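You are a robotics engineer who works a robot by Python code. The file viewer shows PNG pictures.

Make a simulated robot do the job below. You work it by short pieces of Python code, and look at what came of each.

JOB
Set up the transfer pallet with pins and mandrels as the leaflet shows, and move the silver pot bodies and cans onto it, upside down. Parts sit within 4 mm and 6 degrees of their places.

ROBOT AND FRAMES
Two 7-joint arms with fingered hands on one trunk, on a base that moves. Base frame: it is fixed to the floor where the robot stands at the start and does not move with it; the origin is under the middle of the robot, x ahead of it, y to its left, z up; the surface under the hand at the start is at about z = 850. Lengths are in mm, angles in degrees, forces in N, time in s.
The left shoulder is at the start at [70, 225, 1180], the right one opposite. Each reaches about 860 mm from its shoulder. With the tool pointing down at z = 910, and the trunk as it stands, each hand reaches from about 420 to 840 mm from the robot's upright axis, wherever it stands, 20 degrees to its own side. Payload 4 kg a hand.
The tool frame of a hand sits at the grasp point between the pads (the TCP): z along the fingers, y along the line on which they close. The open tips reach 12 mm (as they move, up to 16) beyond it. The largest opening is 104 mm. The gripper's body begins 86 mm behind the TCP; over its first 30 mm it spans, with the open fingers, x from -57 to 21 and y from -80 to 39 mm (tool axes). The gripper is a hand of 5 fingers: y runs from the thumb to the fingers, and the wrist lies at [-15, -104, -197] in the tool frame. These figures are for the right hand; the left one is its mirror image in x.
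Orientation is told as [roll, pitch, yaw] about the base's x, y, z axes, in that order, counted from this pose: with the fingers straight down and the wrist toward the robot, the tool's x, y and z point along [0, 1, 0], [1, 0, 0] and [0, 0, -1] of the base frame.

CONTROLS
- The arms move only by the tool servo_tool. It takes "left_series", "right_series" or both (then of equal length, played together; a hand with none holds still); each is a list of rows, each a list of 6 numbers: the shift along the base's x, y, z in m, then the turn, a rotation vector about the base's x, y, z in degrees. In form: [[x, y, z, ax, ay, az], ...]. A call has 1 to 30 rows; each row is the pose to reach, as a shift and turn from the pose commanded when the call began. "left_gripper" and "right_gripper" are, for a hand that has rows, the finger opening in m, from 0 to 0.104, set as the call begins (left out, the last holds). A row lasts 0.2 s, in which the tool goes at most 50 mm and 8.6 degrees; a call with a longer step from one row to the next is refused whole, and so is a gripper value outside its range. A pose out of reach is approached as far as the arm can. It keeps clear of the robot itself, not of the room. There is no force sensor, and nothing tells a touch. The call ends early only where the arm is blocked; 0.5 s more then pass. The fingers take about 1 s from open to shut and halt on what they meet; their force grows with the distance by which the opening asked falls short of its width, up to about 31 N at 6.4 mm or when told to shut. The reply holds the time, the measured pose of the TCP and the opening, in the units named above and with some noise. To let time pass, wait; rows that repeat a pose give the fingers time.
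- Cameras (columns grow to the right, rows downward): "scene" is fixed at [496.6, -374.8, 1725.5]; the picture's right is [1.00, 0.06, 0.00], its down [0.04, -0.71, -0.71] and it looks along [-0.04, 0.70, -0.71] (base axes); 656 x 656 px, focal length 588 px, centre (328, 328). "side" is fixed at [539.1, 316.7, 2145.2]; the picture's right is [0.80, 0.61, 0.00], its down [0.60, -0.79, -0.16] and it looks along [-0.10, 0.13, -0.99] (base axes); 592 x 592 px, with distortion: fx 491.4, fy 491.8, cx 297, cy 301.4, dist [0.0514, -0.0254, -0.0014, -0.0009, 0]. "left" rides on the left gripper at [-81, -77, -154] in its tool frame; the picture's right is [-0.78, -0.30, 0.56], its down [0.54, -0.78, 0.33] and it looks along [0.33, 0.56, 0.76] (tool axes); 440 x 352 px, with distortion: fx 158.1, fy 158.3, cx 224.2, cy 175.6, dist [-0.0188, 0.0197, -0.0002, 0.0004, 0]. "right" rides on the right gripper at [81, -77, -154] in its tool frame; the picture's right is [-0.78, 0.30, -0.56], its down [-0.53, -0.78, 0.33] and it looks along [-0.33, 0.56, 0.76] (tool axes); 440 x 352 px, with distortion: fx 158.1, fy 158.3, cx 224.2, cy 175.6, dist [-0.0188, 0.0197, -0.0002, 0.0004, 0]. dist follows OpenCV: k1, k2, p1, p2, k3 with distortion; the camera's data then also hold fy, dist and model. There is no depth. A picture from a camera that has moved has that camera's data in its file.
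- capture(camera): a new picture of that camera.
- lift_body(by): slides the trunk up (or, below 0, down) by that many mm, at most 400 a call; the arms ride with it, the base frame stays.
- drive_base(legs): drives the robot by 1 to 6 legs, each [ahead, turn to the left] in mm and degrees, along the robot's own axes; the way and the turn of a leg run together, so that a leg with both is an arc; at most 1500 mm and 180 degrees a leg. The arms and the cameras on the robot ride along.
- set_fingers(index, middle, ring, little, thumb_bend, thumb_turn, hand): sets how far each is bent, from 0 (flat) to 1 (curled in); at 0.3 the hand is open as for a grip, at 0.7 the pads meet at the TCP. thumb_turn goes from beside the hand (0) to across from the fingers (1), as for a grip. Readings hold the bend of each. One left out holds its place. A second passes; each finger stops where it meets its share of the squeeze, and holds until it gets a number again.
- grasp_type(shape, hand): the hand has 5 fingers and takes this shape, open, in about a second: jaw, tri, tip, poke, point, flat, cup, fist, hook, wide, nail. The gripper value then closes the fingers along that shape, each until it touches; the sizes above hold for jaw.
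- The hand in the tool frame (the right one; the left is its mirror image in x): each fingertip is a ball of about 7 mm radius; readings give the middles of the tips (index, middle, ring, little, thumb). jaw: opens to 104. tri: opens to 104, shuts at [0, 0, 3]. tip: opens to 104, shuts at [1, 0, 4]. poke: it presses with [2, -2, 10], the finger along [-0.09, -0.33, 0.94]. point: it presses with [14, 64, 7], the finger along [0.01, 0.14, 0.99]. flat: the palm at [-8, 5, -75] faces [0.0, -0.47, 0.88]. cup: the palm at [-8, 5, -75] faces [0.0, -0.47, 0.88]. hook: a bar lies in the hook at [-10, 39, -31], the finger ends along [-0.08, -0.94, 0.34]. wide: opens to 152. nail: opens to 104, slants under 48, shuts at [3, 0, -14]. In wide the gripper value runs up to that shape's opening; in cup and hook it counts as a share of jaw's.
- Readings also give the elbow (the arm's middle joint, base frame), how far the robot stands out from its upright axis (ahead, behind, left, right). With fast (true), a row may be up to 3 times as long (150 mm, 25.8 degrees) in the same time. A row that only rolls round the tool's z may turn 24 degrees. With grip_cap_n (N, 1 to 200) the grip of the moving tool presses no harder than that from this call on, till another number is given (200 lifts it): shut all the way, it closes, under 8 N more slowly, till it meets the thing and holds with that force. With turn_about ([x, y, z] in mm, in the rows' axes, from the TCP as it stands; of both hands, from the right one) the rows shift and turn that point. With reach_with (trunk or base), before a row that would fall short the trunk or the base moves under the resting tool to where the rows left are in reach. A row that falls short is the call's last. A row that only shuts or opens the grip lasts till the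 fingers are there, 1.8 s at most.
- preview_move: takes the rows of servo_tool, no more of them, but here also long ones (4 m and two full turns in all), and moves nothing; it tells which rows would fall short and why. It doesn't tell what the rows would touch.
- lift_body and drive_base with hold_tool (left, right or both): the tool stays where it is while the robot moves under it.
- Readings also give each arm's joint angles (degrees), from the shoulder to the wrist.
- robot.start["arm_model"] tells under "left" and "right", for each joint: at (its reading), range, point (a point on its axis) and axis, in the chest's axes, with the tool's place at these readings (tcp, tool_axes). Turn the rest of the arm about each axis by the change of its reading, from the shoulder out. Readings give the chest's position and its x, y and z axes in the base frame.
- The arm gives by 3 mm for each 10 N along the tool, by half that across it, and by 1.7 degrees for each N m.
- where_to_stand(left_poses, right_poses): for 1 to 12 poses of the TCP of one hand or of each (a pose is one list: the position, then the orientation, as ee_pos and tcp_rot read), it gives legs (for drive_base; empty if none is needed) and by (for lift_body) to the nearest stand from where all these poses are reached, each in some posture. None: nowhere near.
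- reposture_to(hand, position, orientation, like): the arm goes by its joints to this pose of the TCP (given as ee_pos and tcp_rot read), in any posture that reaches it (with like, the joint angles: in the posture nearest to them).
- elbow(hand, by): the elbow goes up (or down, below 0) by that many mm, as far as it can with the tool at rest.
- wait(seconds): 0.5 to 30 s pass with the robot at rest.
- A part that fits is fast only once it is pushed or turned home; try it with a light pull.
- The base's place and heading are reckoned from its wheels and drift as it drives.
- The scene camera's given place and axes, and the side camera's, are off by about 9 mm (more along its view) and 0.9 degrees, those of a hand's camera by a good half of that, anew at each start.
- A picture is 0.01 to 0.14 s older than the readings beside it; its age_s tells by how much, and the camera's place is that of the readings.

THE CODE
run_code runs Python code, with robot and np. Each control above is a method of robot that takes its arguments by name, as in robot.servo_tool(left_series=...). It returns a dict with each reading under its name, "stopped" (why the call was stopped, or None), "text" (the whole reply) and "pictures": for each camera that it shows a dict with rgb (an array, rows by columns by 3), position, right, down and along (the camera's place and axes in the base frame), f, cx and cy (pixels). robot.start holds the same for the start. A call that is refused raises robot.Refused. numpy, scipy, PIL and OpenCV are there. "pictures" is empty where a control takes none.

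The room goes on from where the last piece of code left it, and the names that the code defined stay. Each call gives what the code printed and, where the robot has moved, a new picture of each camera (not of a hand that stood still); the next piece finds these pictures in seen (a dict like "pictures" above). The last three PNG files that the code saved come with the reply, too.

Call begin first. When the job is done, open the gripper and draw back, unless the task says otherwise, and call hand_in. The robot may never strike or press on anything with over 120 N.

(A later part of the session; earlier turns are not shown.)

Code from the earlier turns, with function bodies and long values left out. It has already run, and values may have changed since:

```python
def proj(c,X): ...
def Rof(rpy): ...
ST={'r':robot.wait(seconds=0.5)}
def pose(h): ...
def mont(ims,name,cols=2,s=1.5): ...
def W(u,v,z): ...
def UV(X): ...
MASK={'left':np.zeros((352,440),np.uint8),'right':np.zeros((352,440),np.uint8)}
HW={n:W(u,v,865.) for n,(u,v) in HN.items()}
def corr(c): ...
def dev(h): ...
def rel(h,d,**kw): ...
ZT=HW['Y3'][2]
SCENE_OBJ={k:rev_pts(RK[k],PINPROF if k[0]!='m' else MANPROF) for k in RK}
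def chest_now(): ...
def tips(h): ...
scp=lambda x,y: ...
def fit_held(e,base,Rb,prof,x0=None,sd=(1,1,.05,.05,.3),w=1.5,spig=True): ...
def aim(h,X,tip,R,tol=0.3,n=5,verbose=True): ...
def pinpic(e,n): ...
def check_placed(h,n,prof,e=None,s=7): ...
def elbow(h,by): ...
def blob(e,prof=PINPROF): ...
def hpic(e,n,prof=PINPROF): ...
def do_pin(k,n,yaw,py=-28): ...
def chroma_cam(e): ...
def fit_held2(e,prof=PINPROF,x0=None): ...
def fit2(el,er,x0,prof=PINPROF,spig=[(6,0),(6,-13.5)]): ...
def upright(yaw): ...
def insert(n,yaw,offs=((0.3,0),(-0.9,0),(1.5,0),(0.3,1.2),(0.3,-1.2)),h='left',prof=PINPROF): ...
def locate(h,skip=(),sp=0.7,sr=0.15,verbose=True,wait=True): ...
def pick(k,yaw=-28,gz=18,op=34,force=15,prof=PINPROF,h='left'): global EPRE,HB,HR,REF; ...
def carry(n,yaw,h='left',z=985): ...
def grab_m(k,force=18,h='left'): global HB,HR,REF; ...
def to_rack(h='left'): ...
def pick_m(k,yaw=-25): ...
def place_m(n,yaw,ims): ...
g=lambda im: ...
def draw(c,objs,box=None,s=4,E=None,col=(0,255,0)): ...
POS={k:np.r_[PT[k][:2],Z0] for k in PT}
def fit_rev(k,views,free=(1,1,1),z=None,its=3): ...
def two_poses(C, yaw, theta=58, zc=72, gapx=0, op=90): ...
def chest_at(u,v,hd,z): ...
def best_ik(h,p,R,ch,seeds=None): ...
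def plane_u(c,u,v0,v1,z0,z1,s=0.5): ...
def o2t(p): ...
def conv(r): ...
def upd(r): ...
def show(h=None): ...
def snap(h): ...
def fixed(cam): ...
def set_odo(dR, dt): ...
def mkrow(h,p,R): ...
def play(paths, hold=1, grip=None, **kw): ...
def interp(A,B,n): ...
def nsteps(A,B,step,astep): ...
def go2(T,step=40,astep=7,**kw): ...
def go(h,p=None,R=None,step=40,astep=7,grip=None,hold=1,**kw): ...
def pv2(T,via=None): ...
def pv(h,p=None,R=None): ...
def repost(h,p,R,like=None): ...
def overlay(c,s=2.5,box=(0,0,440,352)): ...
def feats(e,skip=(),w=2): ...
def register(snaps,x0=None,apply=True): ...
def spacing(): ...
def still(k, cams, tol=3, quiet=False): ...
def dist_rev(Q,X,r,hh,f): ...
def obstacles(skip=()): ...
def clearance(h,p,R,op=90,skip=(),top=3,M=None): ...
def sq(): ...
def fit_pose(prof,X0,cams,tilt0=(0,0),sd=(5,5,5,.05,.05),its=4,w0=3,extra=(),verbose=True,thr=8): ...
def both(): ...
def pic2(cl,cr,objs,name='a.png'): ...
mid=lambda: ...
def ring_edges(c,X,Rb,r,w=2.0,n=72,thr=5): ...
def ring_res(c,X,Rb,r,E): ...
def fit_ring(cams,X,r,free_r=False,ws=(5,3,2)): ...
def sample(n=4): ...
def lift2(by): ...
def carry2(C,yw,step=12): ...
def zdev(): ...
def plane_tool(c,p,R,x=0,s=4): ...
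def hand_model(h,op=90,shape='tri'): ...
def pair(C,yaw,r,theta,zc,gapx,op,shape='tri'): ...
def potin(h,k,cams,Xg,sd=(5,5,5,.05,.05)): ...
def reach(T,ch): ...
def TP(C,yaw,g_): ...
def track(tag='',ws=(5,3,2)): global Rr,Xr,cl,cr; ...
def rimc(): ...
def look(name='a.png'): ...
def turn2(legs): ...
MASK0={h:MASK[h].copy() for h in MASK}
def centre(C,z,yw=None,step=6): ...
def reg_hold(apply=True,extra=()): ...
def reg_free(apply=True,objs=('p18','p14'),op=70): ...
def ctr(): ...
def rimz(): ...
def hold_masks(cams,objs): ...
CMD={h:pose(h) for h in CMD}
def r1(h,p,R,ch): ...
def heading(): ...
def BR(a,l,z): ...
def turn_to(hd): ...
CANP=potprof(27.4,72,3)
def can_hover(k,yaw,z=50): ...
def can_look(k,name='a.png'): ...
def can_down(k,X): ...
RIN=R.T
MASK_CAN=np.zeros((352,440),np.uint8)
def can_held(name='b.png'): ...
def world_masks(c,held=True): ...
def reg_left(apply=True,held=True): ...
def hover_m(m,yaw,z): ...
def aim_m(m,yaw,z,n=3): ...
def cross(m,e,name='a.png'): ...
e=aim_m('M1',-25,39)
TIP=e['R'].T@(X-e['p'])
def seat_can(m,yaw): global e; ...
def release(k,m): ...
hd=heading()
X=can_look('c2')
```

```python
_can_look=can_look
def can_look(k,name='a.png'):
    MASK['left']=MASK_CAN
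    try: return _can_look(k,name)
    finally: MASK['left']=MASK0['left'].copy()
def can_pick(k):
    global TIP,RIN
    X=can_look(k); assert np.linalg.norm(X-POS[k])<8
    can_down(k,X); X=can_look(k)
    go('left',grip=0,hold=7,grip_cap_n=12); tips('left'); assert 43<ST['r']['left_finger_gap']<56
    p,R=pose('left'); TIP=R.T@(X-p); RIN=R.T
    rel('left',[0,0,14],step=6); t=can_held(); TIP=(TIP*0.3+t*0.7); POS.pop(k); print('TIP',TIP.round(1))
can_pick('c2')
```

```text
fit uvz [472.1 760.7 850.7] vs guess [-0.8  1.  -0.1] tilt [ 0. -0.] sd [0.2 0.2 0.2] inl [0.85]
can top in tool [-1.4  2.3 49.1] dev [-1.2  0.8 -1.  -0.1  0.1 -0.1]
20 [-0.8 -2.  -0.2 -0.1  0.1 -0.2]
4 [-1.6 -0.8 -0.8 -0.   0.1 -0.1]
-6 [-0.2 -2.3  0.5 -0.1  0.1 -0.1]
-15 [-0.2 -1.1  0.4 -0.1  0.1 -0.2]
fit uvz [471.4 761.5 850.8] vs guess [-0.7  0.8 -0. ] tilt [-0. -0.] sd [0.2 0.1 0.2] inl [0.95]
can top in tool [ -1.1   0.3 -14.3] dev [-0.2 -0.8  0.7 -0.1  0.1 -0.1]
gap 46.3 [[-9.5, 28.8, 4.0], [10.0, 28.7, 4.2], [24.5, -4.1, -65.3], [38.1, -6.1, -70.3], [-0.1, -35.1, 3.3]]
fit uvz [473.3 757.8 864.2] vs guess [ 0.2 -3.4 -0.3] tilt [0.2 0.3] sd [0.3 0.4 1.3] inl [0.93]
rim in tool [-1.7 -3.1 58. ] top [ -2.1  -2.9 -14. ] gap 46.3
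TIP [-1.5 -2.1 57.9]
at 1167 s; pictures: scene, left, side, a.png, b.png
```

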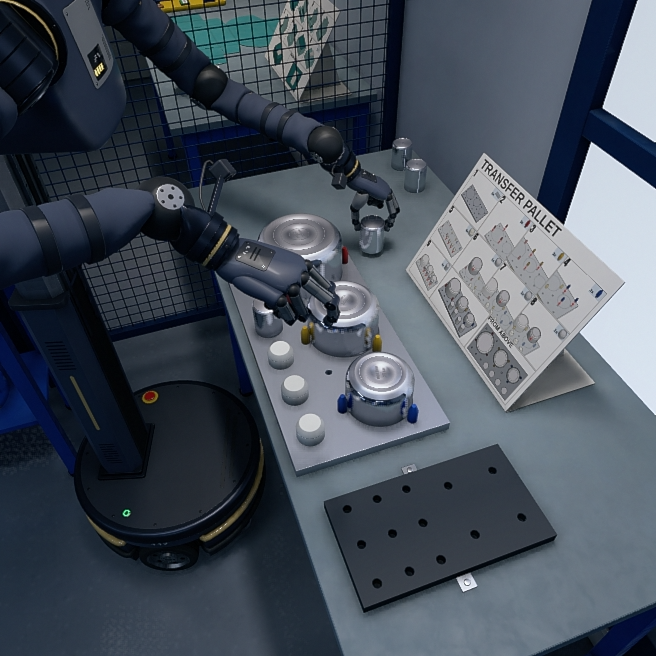

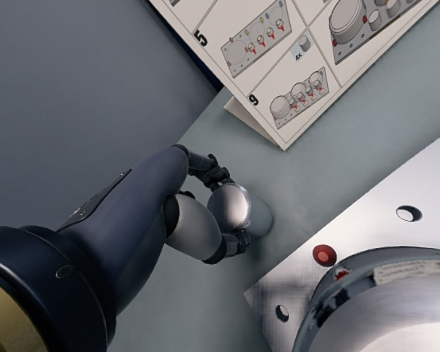

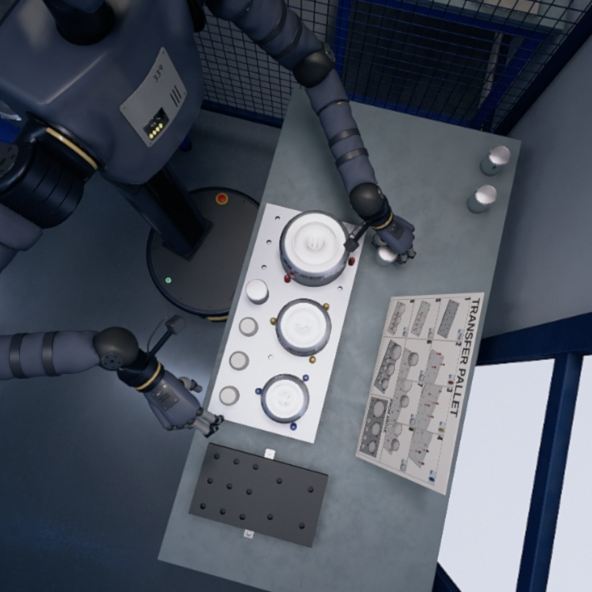

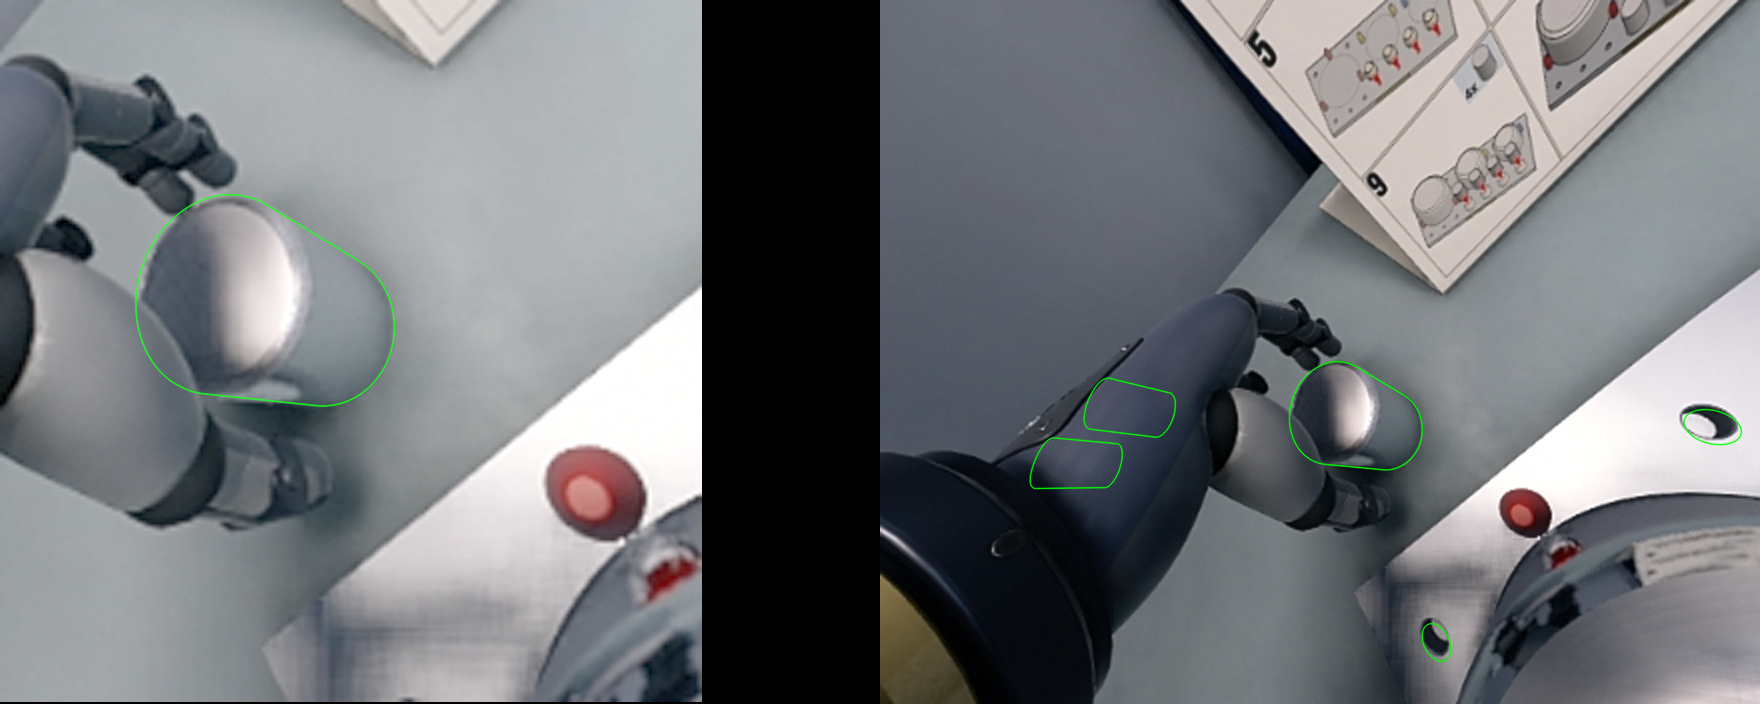

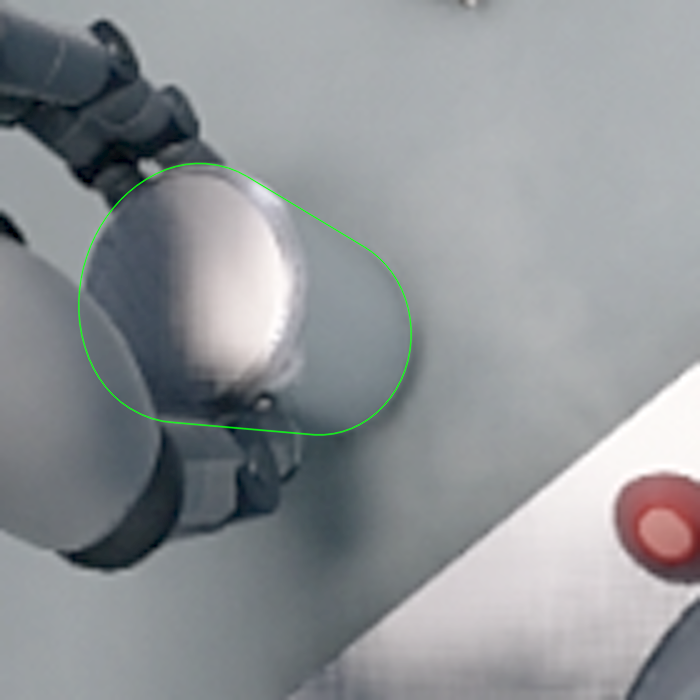

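```python
def carry_can(m,hd,yaw):
    global e,X,TIP
    go('left',np.r_[CMD['left'][0][:2],1062],step=20)
    go('left',BR(460,20,1062),[0,0,heading()-8],step=22)
    t=can_held(); assert abs(t[2]-TIP[2])<4
    turn_to(hd)
    hover_m(m,yaw,80); reg_left(apply=True)
    hover_m(m,yaw,46); e=aim_m(m,yaw,40); X=cross(m,e); show()
TIP=np.array([-1.5,-2.9,57.9])
carry_can('M2',-19,-28)
```

```text
fit uvz [ 403.   601.8 1005.3] vs guess [ 1.4 -0.5  0.2] tilt [1.2 0.2] sd [0.3 0.3 1.3] inl [0.93]
rim in tool [-0.5 -4.  57.7] top [ -2.1  -3.8 -14.3] gap 45.8
turned -25.0 chest [ 515.4  161.6 1436.5] dt None None {}
odo shift [-0.97 -0.18] turn 0.12 sd [0.79 0.82] 0.16
   left [-0.  -0.   0.1] [ 0.12 -0.03  0.  ] 2 0 2
 aim err [-2.19 -3.74  6.9 ] rot [ 0.1 -0.2  0.2] vs cmd [-2.  -3.6  0.9]
 aim err [ 0.71 -0.53  0.07] rot [ 0.1 -0.1  0.1] vs cmd [-1.3 -4.1  1. ]
 aim err [-0.23  0.44  0.18] rot [ 0.  -0.2  0.1] vs cmd [-1.7 -3.7  1.1]
fit uvz [201.9 459.2 910.6] vs guess [ 0.9  0.6 -0.3] tilt [0.7 3. ] sd [0.2 0.2 0.3] inl [0.98, 0.86]
rim vs mandrel [ 1.4  0.6 39.9] in tool [-0.4 -3.2 58.2]
left uvz [199.4 462.7 970.2] [ -0.2   0.1 -28. ] gap 46.3 q [ 23.  12. -65. 100.  -5. -78.  59.] elb uvz [ 587.  496. 1137.]
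right uvz [ -69.8  216.  1169.4] [ 10.2 -14.8 -43.9] gap 59.2 q [ 122.  105. -143.  136.   19.  -54.   84.] elb uvz [  93. -192. 1383.]
at 1181 s; pictures: scene, right, left, side, b.png, a.png
```

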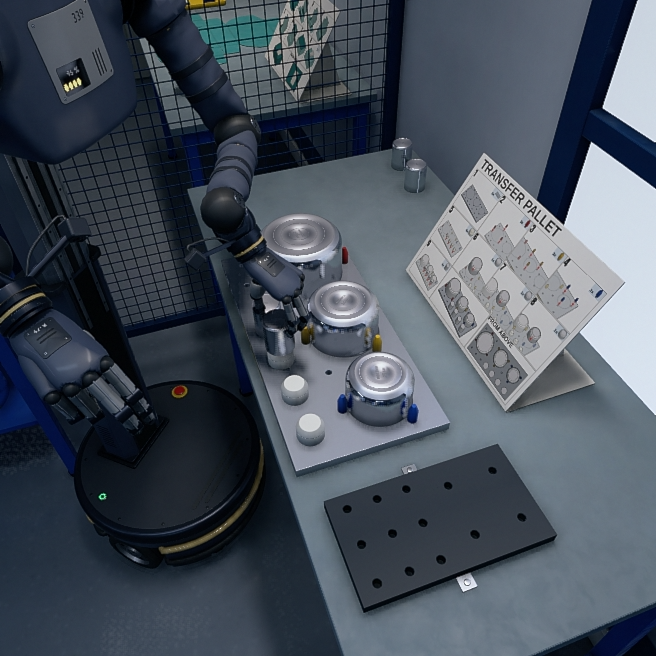

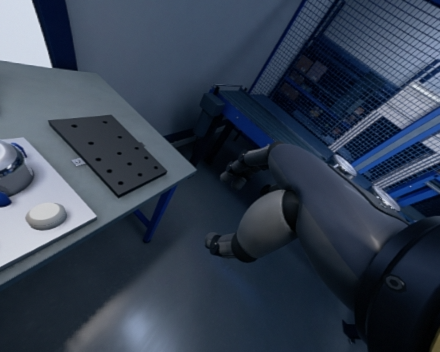

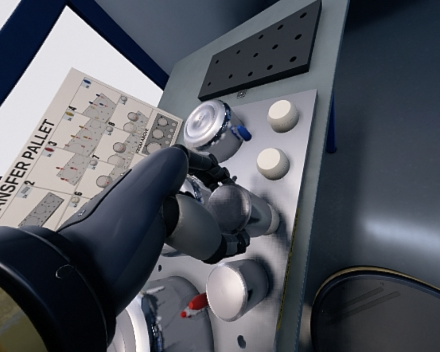

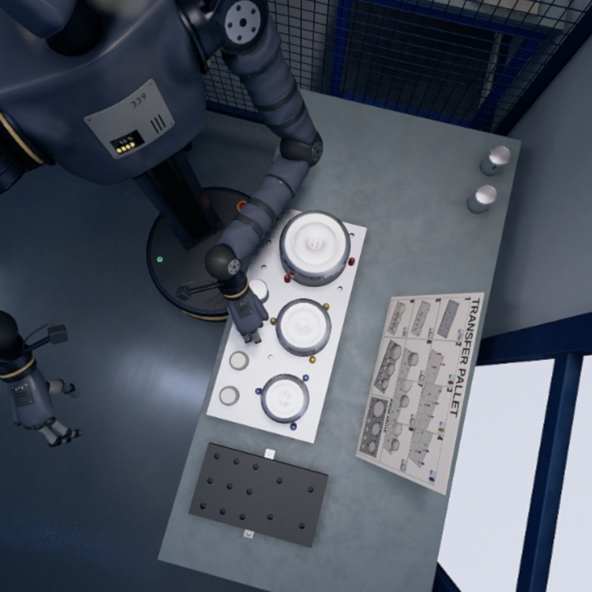

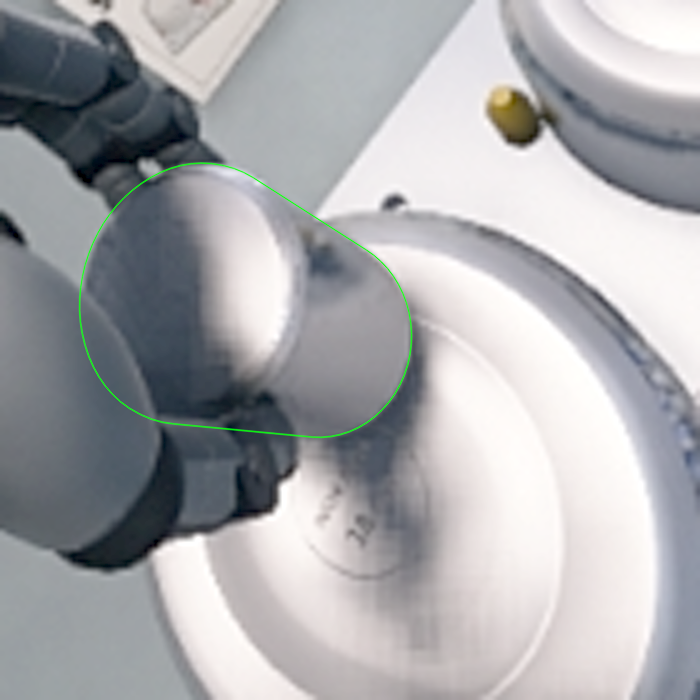

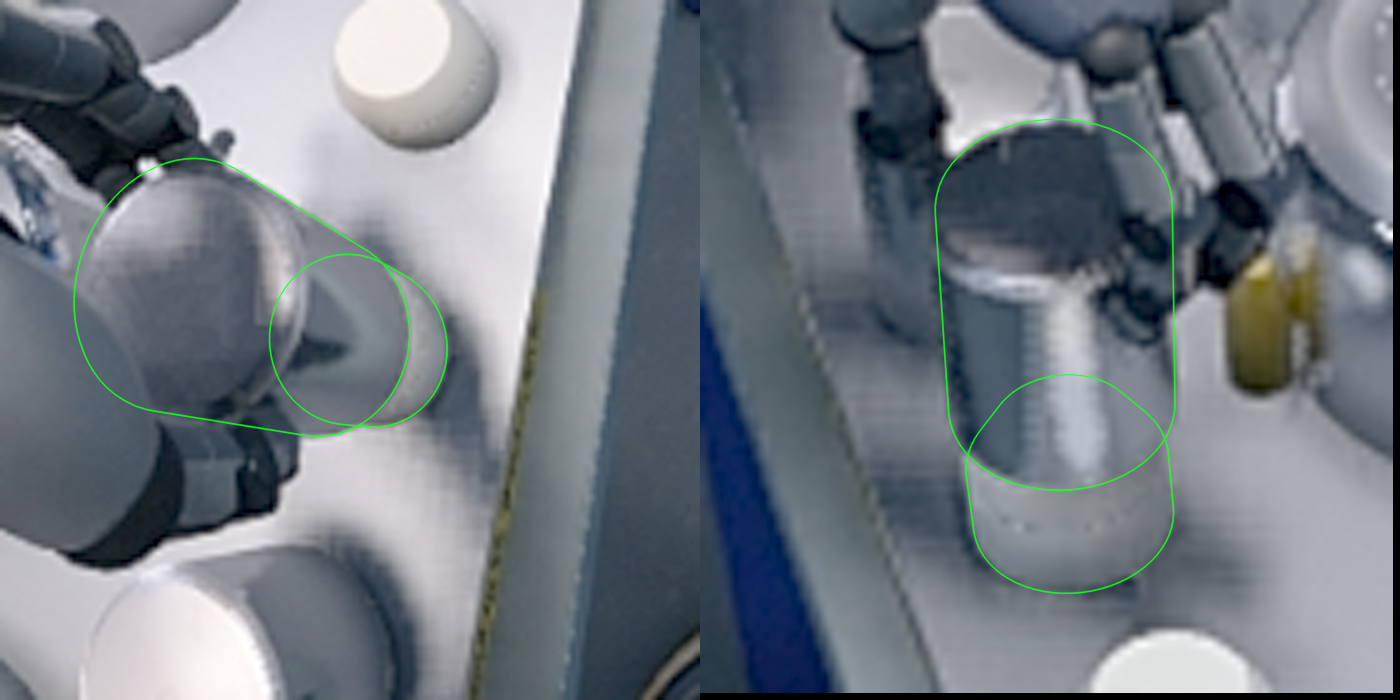

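```python
TIP=e['R'].T@(X-e['p'])
print(clearance('left',HW['M2']+[0,0,58],Rof([0,0,-28]),72,top=3))
seat_can('M2',-28); X=cross('M2',e)
```

```text
[('M2', 24), ('c1', 25), ('p14', 30)]
25 rim [ 0.7 -0.4 25.7] dev [-2.4 -2.8  1.9 -0.1  0.2 -0. ] gap 46.3
16 rim [ 0.6 -0.1 16. ] dev [-3.  -3.4  2.1 -0.1  0.2 -0. ] gap 46.8
8 rim [ 0.4 -0.9  8.2] dev [-3.6 -3.2  0.9 -0.1  0.2 -0. ] gap 46.8
2 rim [-0.4  0.5  1. ] dev [-1.8 -3.9  0.3 -0.1  0.2 -0. ] gap 46.9
-1.5 rim [ 0.8 -0.3 -1.2] dev [-3.3 -2.8  1.4 -0.1  0.2 -0. ] gap 46.9
fit uvz [200.4 457.8 869.6] vs guess [-0.8 -0.5  0. ] tilt [0.  0.9] sd [0.2 0.2 0.3] inl [0.94, 0.86]
rim vs mandrel [-0.  -0.8 -1.2] in tool [-1.4 -2.9 58.2]
at 1188 s; pictures: scene, left, side, a.png
```

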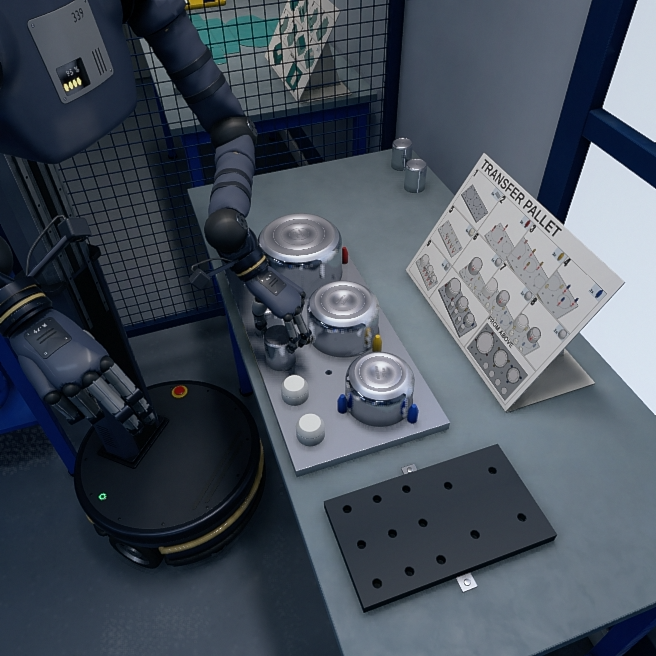

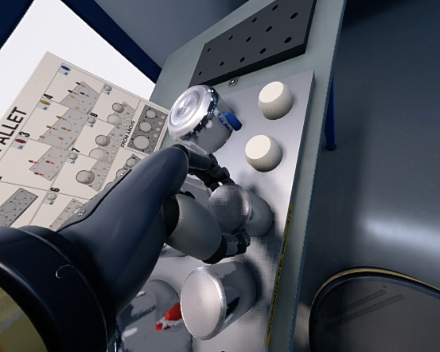

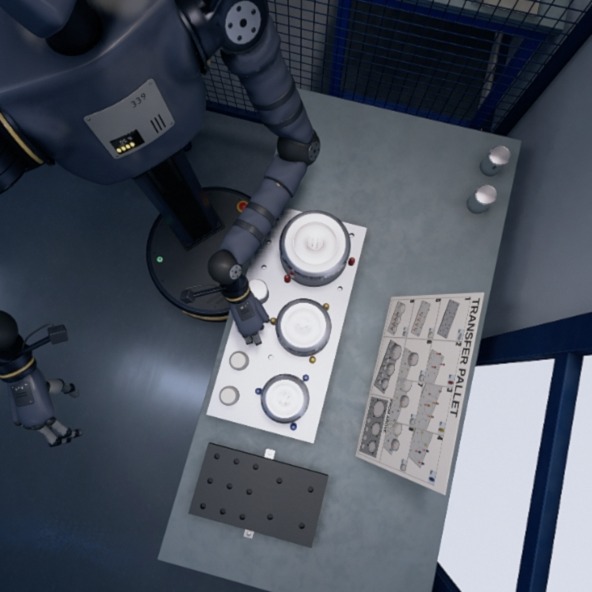

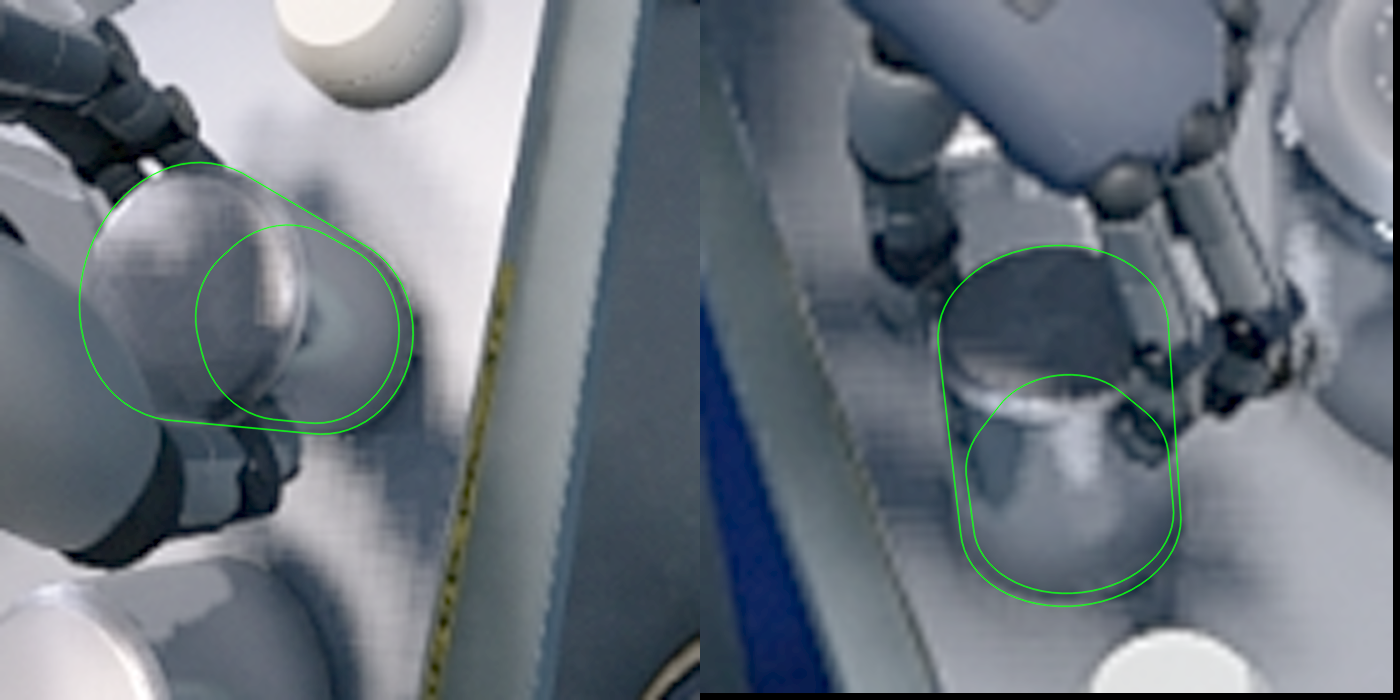

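```python
release('c2','M2')
def far_hover(k,hd,yaw):
    go('left',BR(480,60,1060),[0,0,heading()],step=25,grip=78)
    turn_to(hd)
    p=W(740,800,1135); print(pv('left',p,[0,0,yaw])[:30]); go('left',p,[0,0,yaw],step=30)
    lift2(1286-chest_now()[0][2]); show()
    print(pv('left',POS[k]+[0,0,122])[:120]); print(pv('left',POS[k]+[0,0,56])[:120])
    can_hover(k,yaw); show()
far_hover('c4',-2,30)
X=can_look('c4')
```

```text
gap 70.3 [[-9.1, 42.1, 4.2], [7.5, 41.4, 3.4], [25.3, -6.8, -56.4], [37.3, -7.8, -62.1], [-1.5, -42.9, 4.0]]
dev left [-4.  -5.   1.3 -0.1  0.2 -0. ]
fit uvz [199.2 457.7 873.5] vs guess [-1.3 -1.   2.7] tilt [2.4 0.6] sd [0.3 0.5 0.5] inl [0.94, 0.85]
turned 17.02 chest [ 515.9  159.3 1436.8] dt None None {}
every row is in reach
left fin
chest -150.0 {}
left uvz [738.  796.6 987.1] [-0.2 -0.1 30.2] gap 78.6 q [  4.  69.  -8. 112.  38. -74.  59.] elb uvz [ 960.  469. 1164.]
right uvz [ -27.2  386.1 1020.1] [ 10.1 -14.7 -26.9] gap 59.2 q [ 122.  105. -143.  136.   19.  -54.   84.] elb uvz [  12.  -53. 1231.]
every row is in reach
left fingertips at the last pose, as now bent (base frame): [[634.0, 1130.0, 969.0], [626.0, 1145.
every row is in reach
left fingertips at the last pose, as now bent (base frame): [[634.0, 1130.0, 903.0], [626.0, 1145.
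left uvz [799.7 976.7 972.9] [-0.3  0.  30.1] gap 78.6 q [ 43.  51. -21.  59.  38. -63.  23.] elb uvz [ 851.  566. 1143.]
right uvz [ -27.8  384.8 1019.2] [ 10.  -14.7 -26.9] gap 59.2 q [ 122.  105. -143.  136.   19.  -54.   84.] elb uvz [  12.  -53. 1231.]
fit uvz [801.9 980.4 850.8] vs guess [ 0.9  0.7 -0. ] tilt [0. 0.] sd [0.1 0.2 0.2] inl [0.95]
can top in tool [ 1.7  4.  49.9] dev [-2.5 -2.2 -0.1 -0.3 -0.2  0.1]
at 1206 s; pictures: scene, right, left, side, a.png
```

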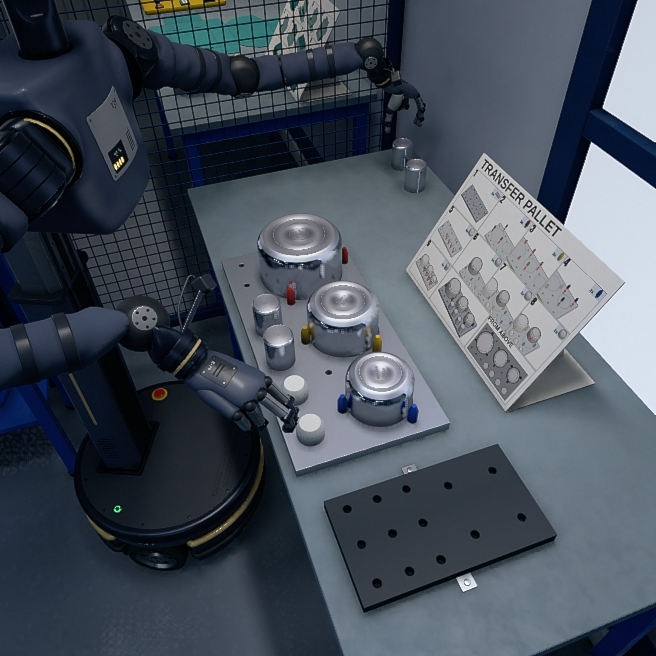

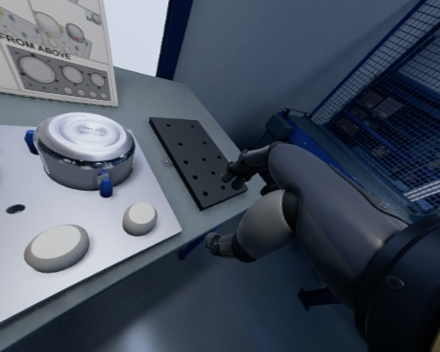

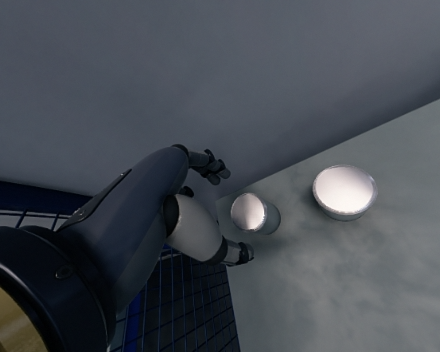

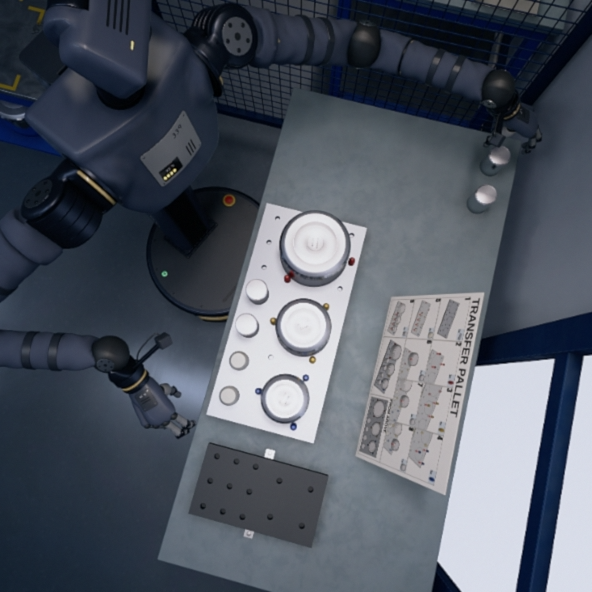

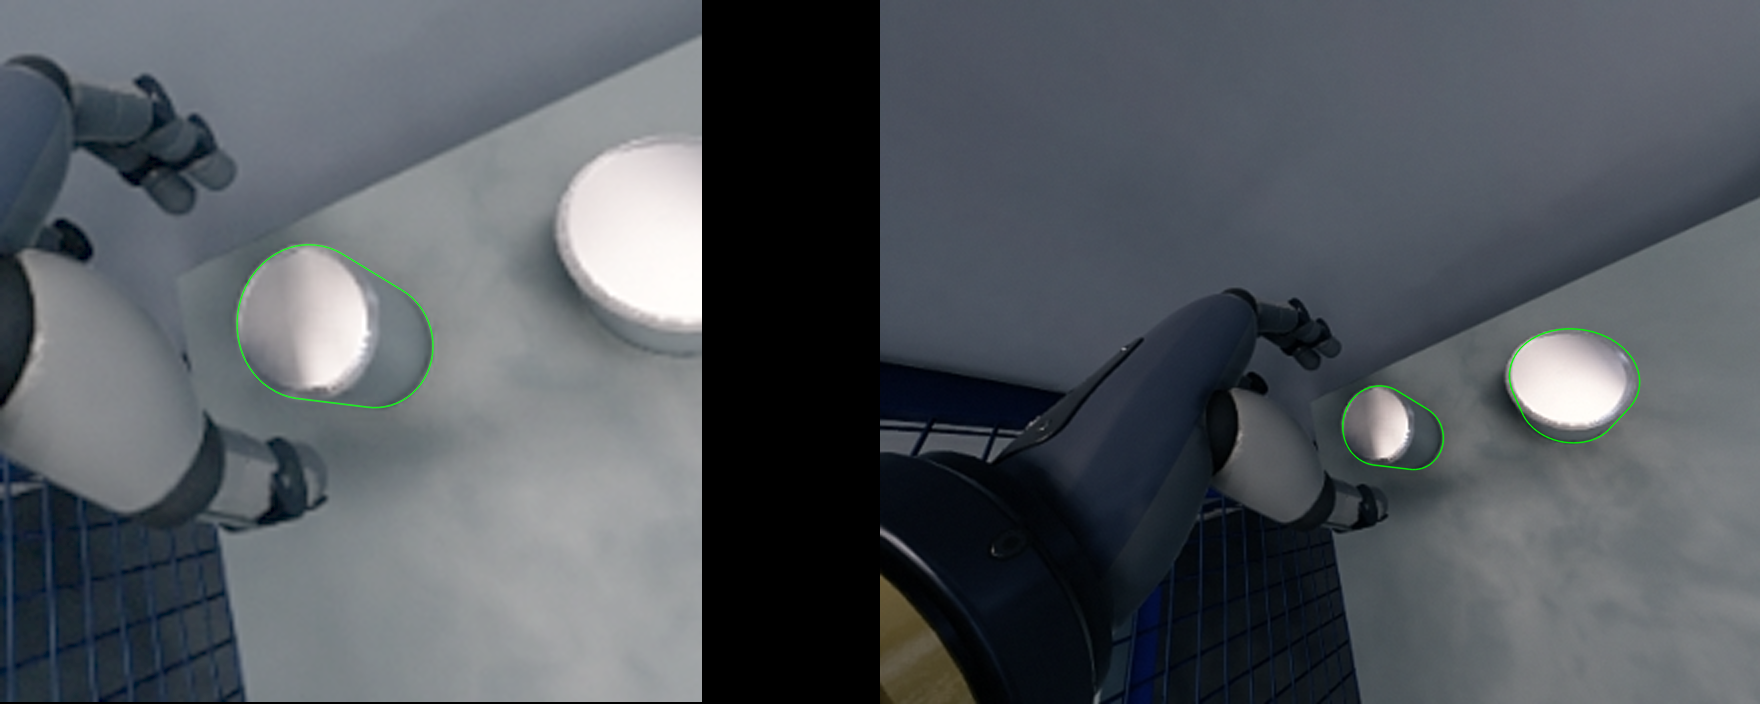

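```python
can_pick('c4'); show()
```

```text
fit uvz [801.9 980.3 850.8] vs guess [0.9 0.6 0. ] tilt [0. 0.] sd [0.1 0.2 0.2] inl [0.96]
can top in tool [ 1.6  4.  49.9] dev [-2.6 -2.1 -0.1 -0.3 -0.2  0.1]
20 [-0.6 -3.4  0.9 -0.3 -0.2  0.1]
4 [-2.6 -2.7  1.1 -0.4 -0.3  0.1]
-6 [-3.4 -4.8  0.5 -0.3 -0.2  0.1]
-15 [-4.  -4.2  0.6 -0.4 -0.3  0.1]
fit uvz [802.1 980.3 850.8] vs guess [0.1 0.  0. ] tilt [0. 0.] sd [0.2 0.2 0.2] inl [1.0]
can top in tool [ -0.2   1.7 -14.3] dev [-4.3 -4.4  0.7 -0.3 -0.2  0.2]
dev left [-4.4 -4.3  0.8 -0.3 -0.2  0.3]
gap 46.3 [[-9.0, 27.7, 4.4], [8.0, 28.4, 3.7], [24.9, -5.0, -64.7], [36.8, -4.9, -70.6], [-0.2, -36.0, 3.2]]
fit uvz [800.2 977.3 864.8] vs guess [-1.7 -6.   0.9] tilt [-0.2  0. ] sd [0.2 0.5 1.4] inl [0.98]
rim in tool [-0.8 -4.4 57. ] top [ -1.   -4.3 -15. ] gap 46.3
TIP [-0.5 -2.6 57.2]
left uvz [801.9 981.5 921.7] [-0.3  0.  30.3] gap 46.3 q [ 42.  47. -22.  51.  37. -55.  20.] elb uvz [ 838.  570. 1129.]
right uvz [ -27.8  384.9 1019.2] [ 10.  -14.7 -26.9] gap 59.2 q [ 122.  105. -143.  136.   19.  -54.   84.] elb uvz [  12.  -53. 1231.]
at 1215 s; pictures: scene, left, side, a.png, b.png
```

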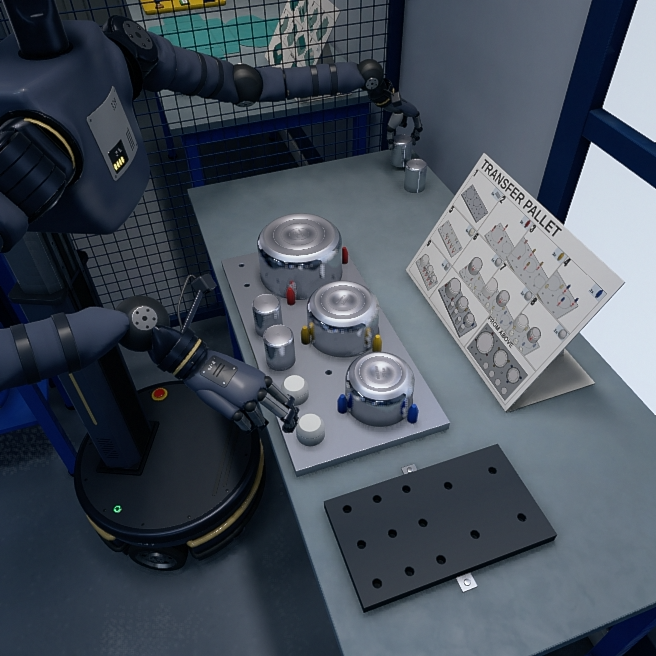

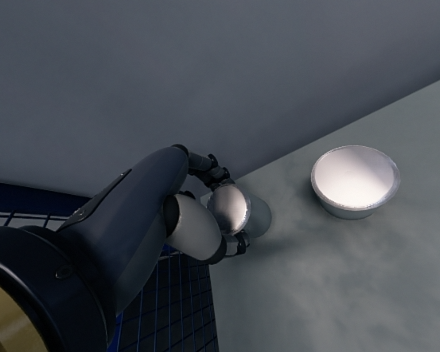

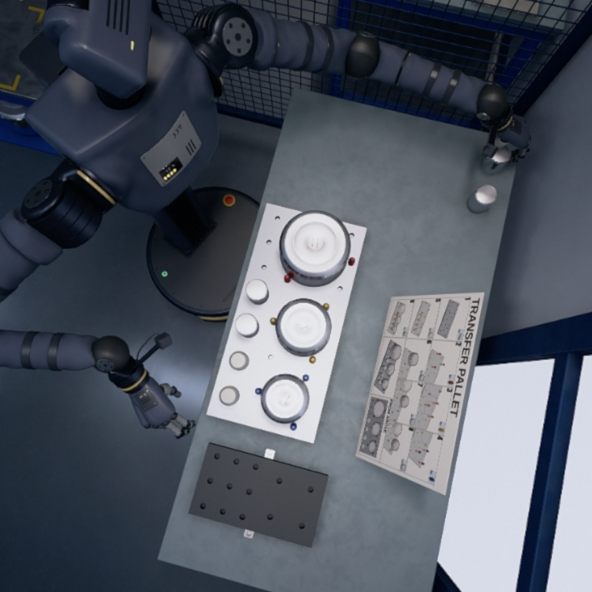

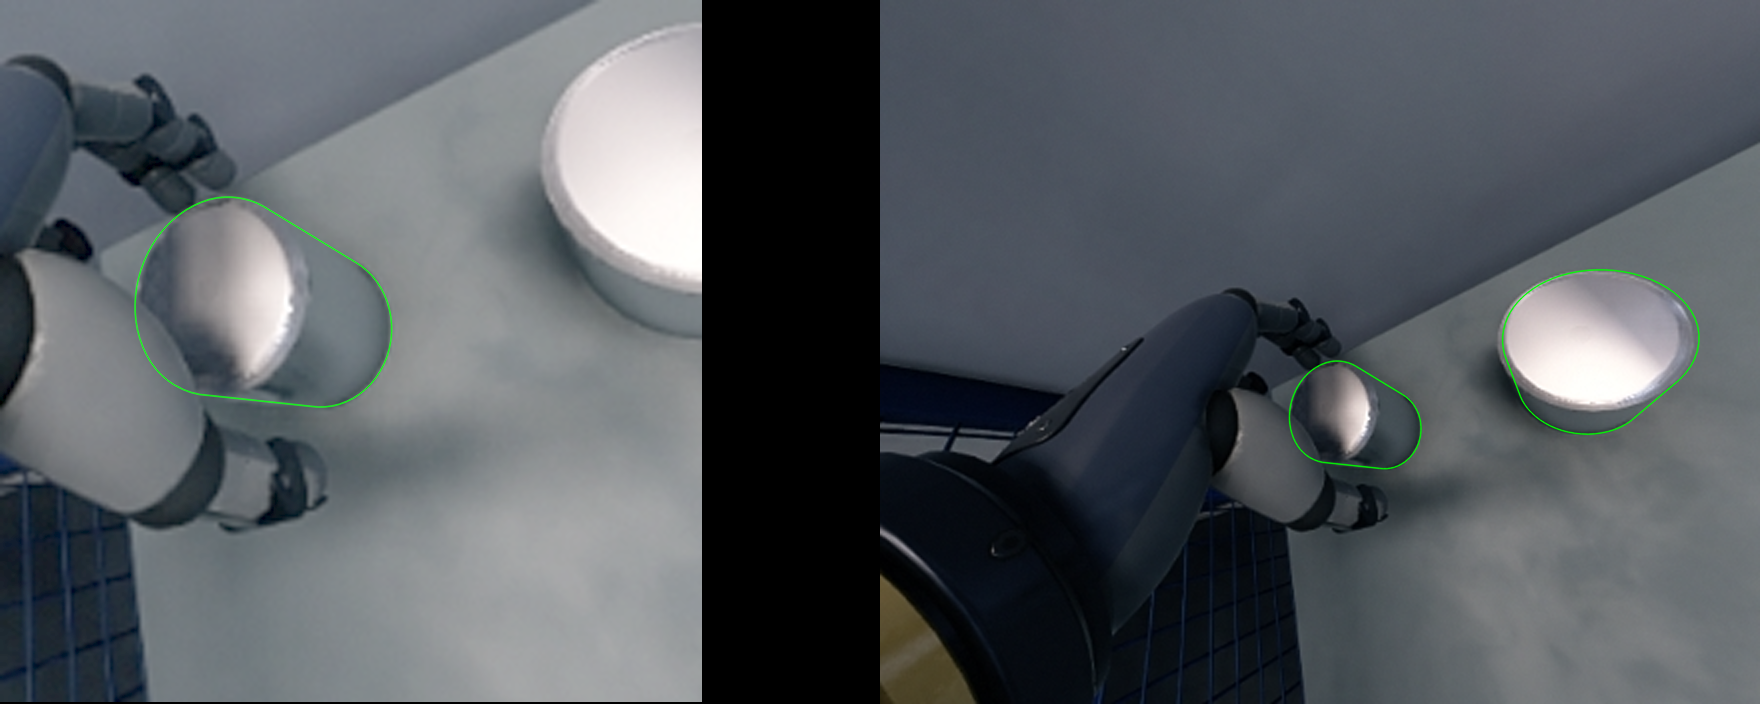

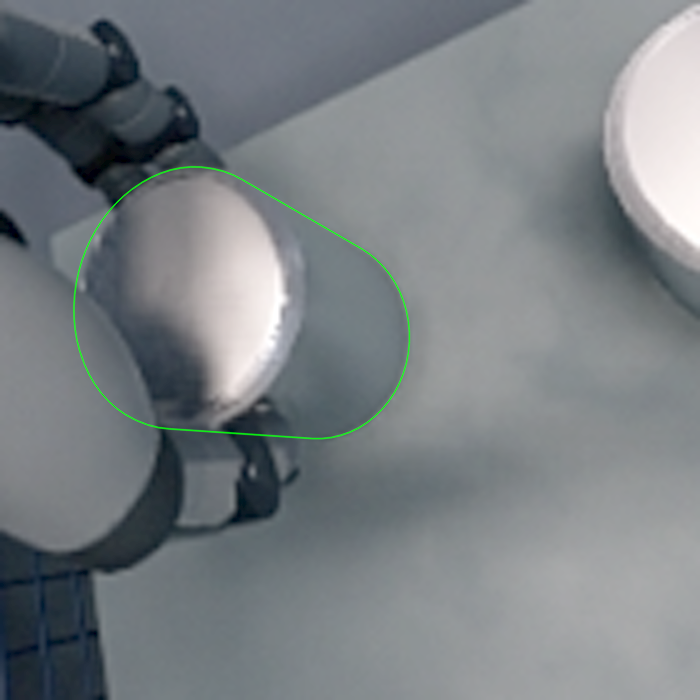

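```python
TIP=np.array([-0.7,-4.2,57.1]); CMD['left']=pose('left')
def far_back():
    go('left',np.r_[CMD['left'][0][:2],950],step=12)
    go('left',W(770,850,950),step=22); go('left',W(700,760,950),[0,0,15],step=22)
    lift2(1420-chest_now()[0][2])
far_back()
carry_can('M3',-27,-32)
print(clearance('left',HW['M3']+[0,0,58],Rof([0,0,-32]),72,top=3))
```

```text
chest 135.5 {}
fit uvz [ 342.3  582.5 1007.2] vs guess [-0.1 -0.1  0.8] tilt [ 0.4 -0.4] sd [0.4 0.3 1.4] inl [0.94]
rim in tool [-0.8 -4.2 56.3] top [ -1.6  -4.5 -15.7] gap 46.2
turned -24.81 chest [ 515.3  161.3 1420.2] dt None None {}
odo shift [ 0.85 -0.24] turn -0.04 sd [2.44 1.28] 1.69
   left [ 0.  -0.   0.3] [-0.01 -0.02 -0.  ] 0 0 1
 aim err [-1.81 -2.4   7.83] rot [-0.1  0.1  0.1] vs cmd [-1.9 -2.5  1.8]
 aim err [-1.2  -0.79  0.19] rot [-0.1  0.1  0.2] vs cmd [-3.1 -3.3  2. ]
 aim err [0.84 0.33 0.26] rot [-0.1  0.1  0.2] vs cmd [-2.  -2.8  2.3]
fit uvz [110.2 460.2 910.9] vs guess [-0.3  0.5 -0.1] tilt [0.5 2.4] sd [0.2 0.2 0.3] inl [0.98, 0.77]
rim vs mandrel [-0.3  1.4 40.1] in tool [-0.5 -3.7 57.2]
left uvz [107.6 462.9 969.3] [  0.1  -0.1 -32.2] gap 46.1 q [ 28.   7. -58.  90.  -3. -77.  54.] elb uvz [ 497.  500. 1134.]
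right uvz [ -71.9  138.9 1154.3] [ 10.2 -14.9 -51.8] gap 59.2 q [ 122.  105. -142.  136.   19.  -54.   84.] elb uvz [ 146. -243. 1366.]
[('c2', 22), ('M3', 24), ('M4', 31)]
at 1238 s; pictures: scene, right, left, side, b.png, a.png
```

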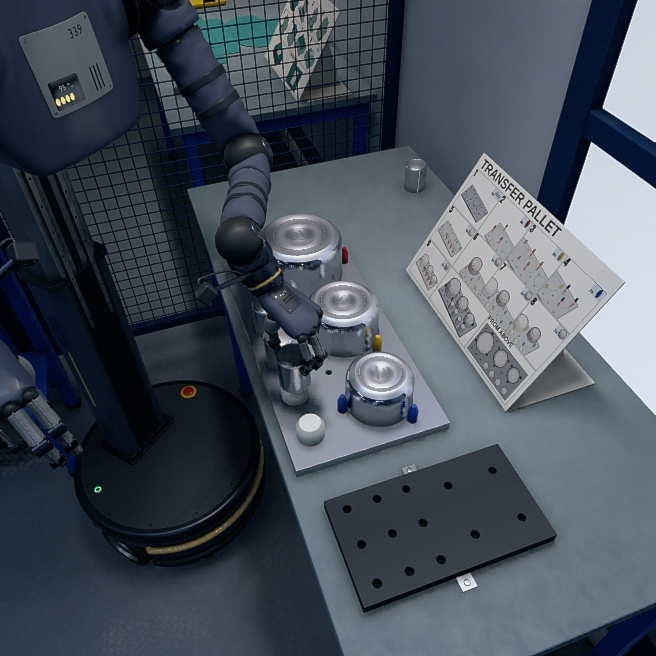

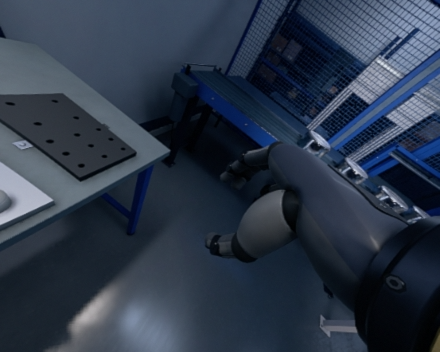

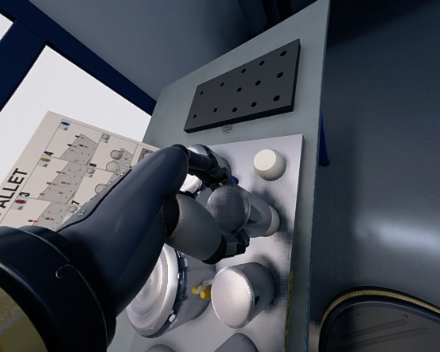

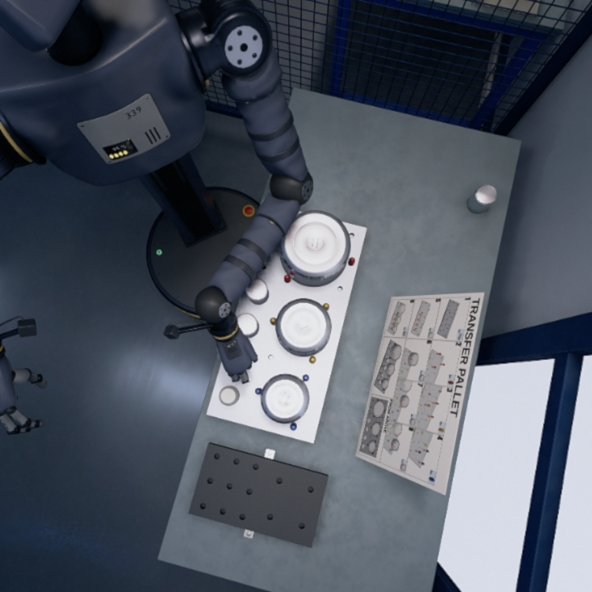

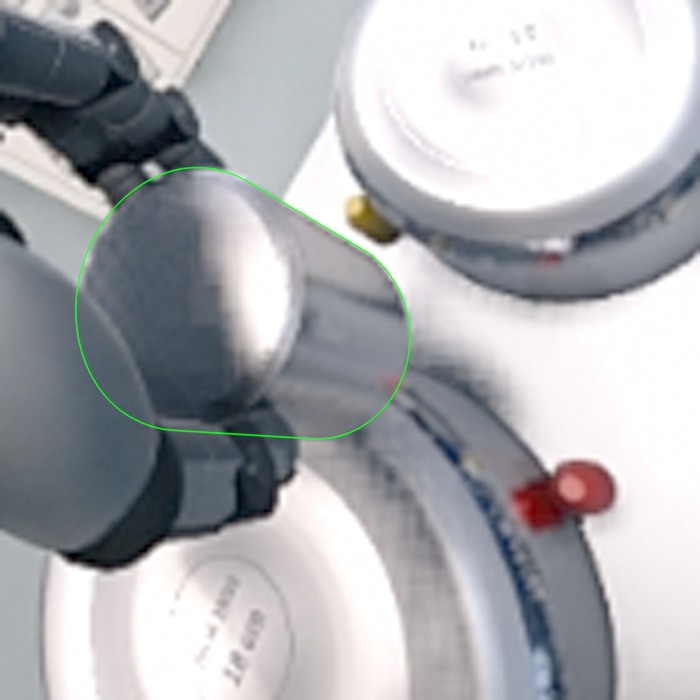

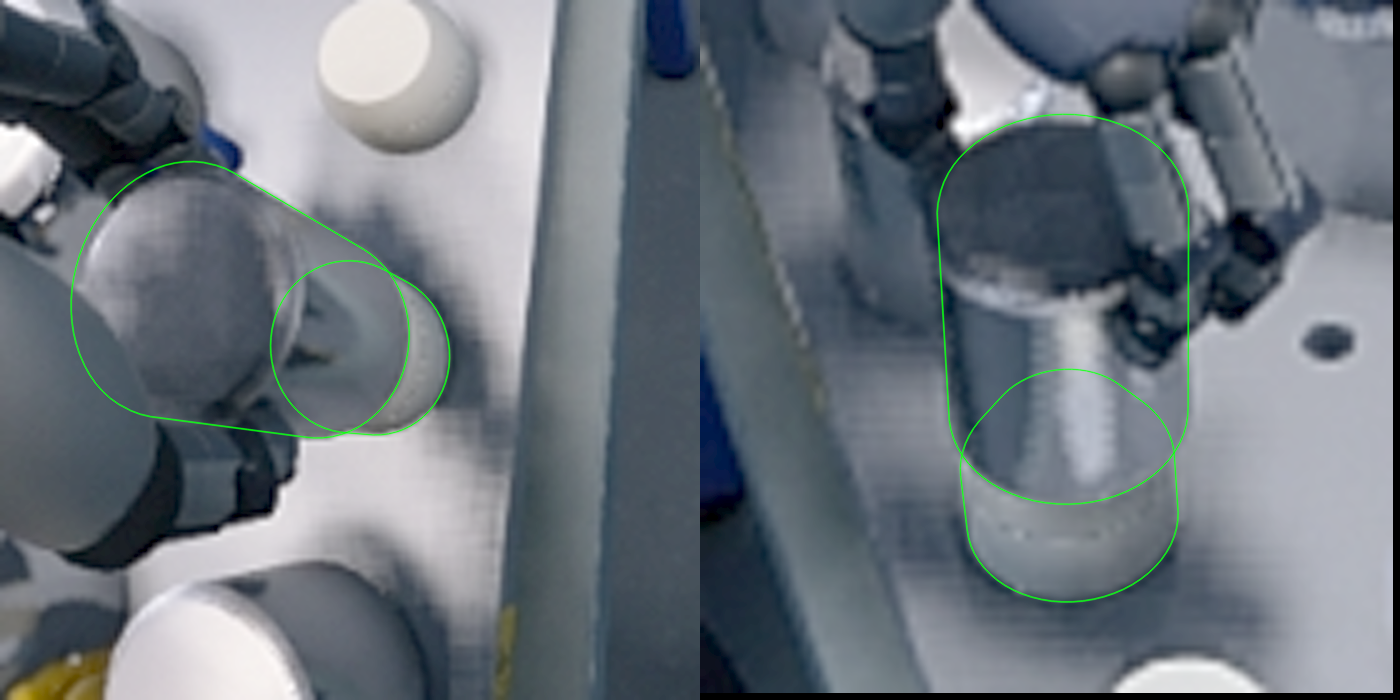

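```python
TIP=e['R'].T@(X-e['p'])
seat_can('M3',-32); X=cross('M3',e); show()
```

```text
25 rim [ 0.   0.4 24.5] dev [-1.5 -2.8  1.3  0.  -0.1 -0.2] gap 46.1
16 rim [-0.6 -0.  15.9] dev [-1.7 -3.5  1.9  0.  -0.1 -0.2] gap 46.1
8 rim [-0.  -0.7  9.2] dev [-2.7 -3.6  2.1  0.1 -0.1 -0.3] gap 46.1
2 rim [-0.4 -0.6  1.4] dev [-2.5 -3.7  2.3  0.1 -0.1 -0.3] gap 46.1
-1.5 rim [-0.4  1.  -0.7] dev [-1.6 -4.2  3.7  0.  -0.1 -0.3] gap 46.0
fit uvz [110.  459.4 870.5] vs guess [-0.1 -0.5  0.5] tilt [0.3 1.9] sd [0.2 0.2 0.3] inl [0.82, 0.73]
rim vs mandrel [-0.5  0.5 -0.3] in tool [-0.9 -3.8 56.8]
left uvz [106.9 462.2 928. ] [  0.1  -0.1 -32.3] gap 46.0 q [ 26.   6. -58.  84.  -5. -70.  56.] elb uvz [ 503.  490. 1130.]
right uvz [ -71.7  138.7 1154.4] [ 10.2 -14.9 -51.8] gap 59.2 q [ 122.  105. -142.  136.   19.  -54.   84.] elb uvz [ 146. -243. 1366.]
at 1245 s; pictures: scene, left, side, a.png
```

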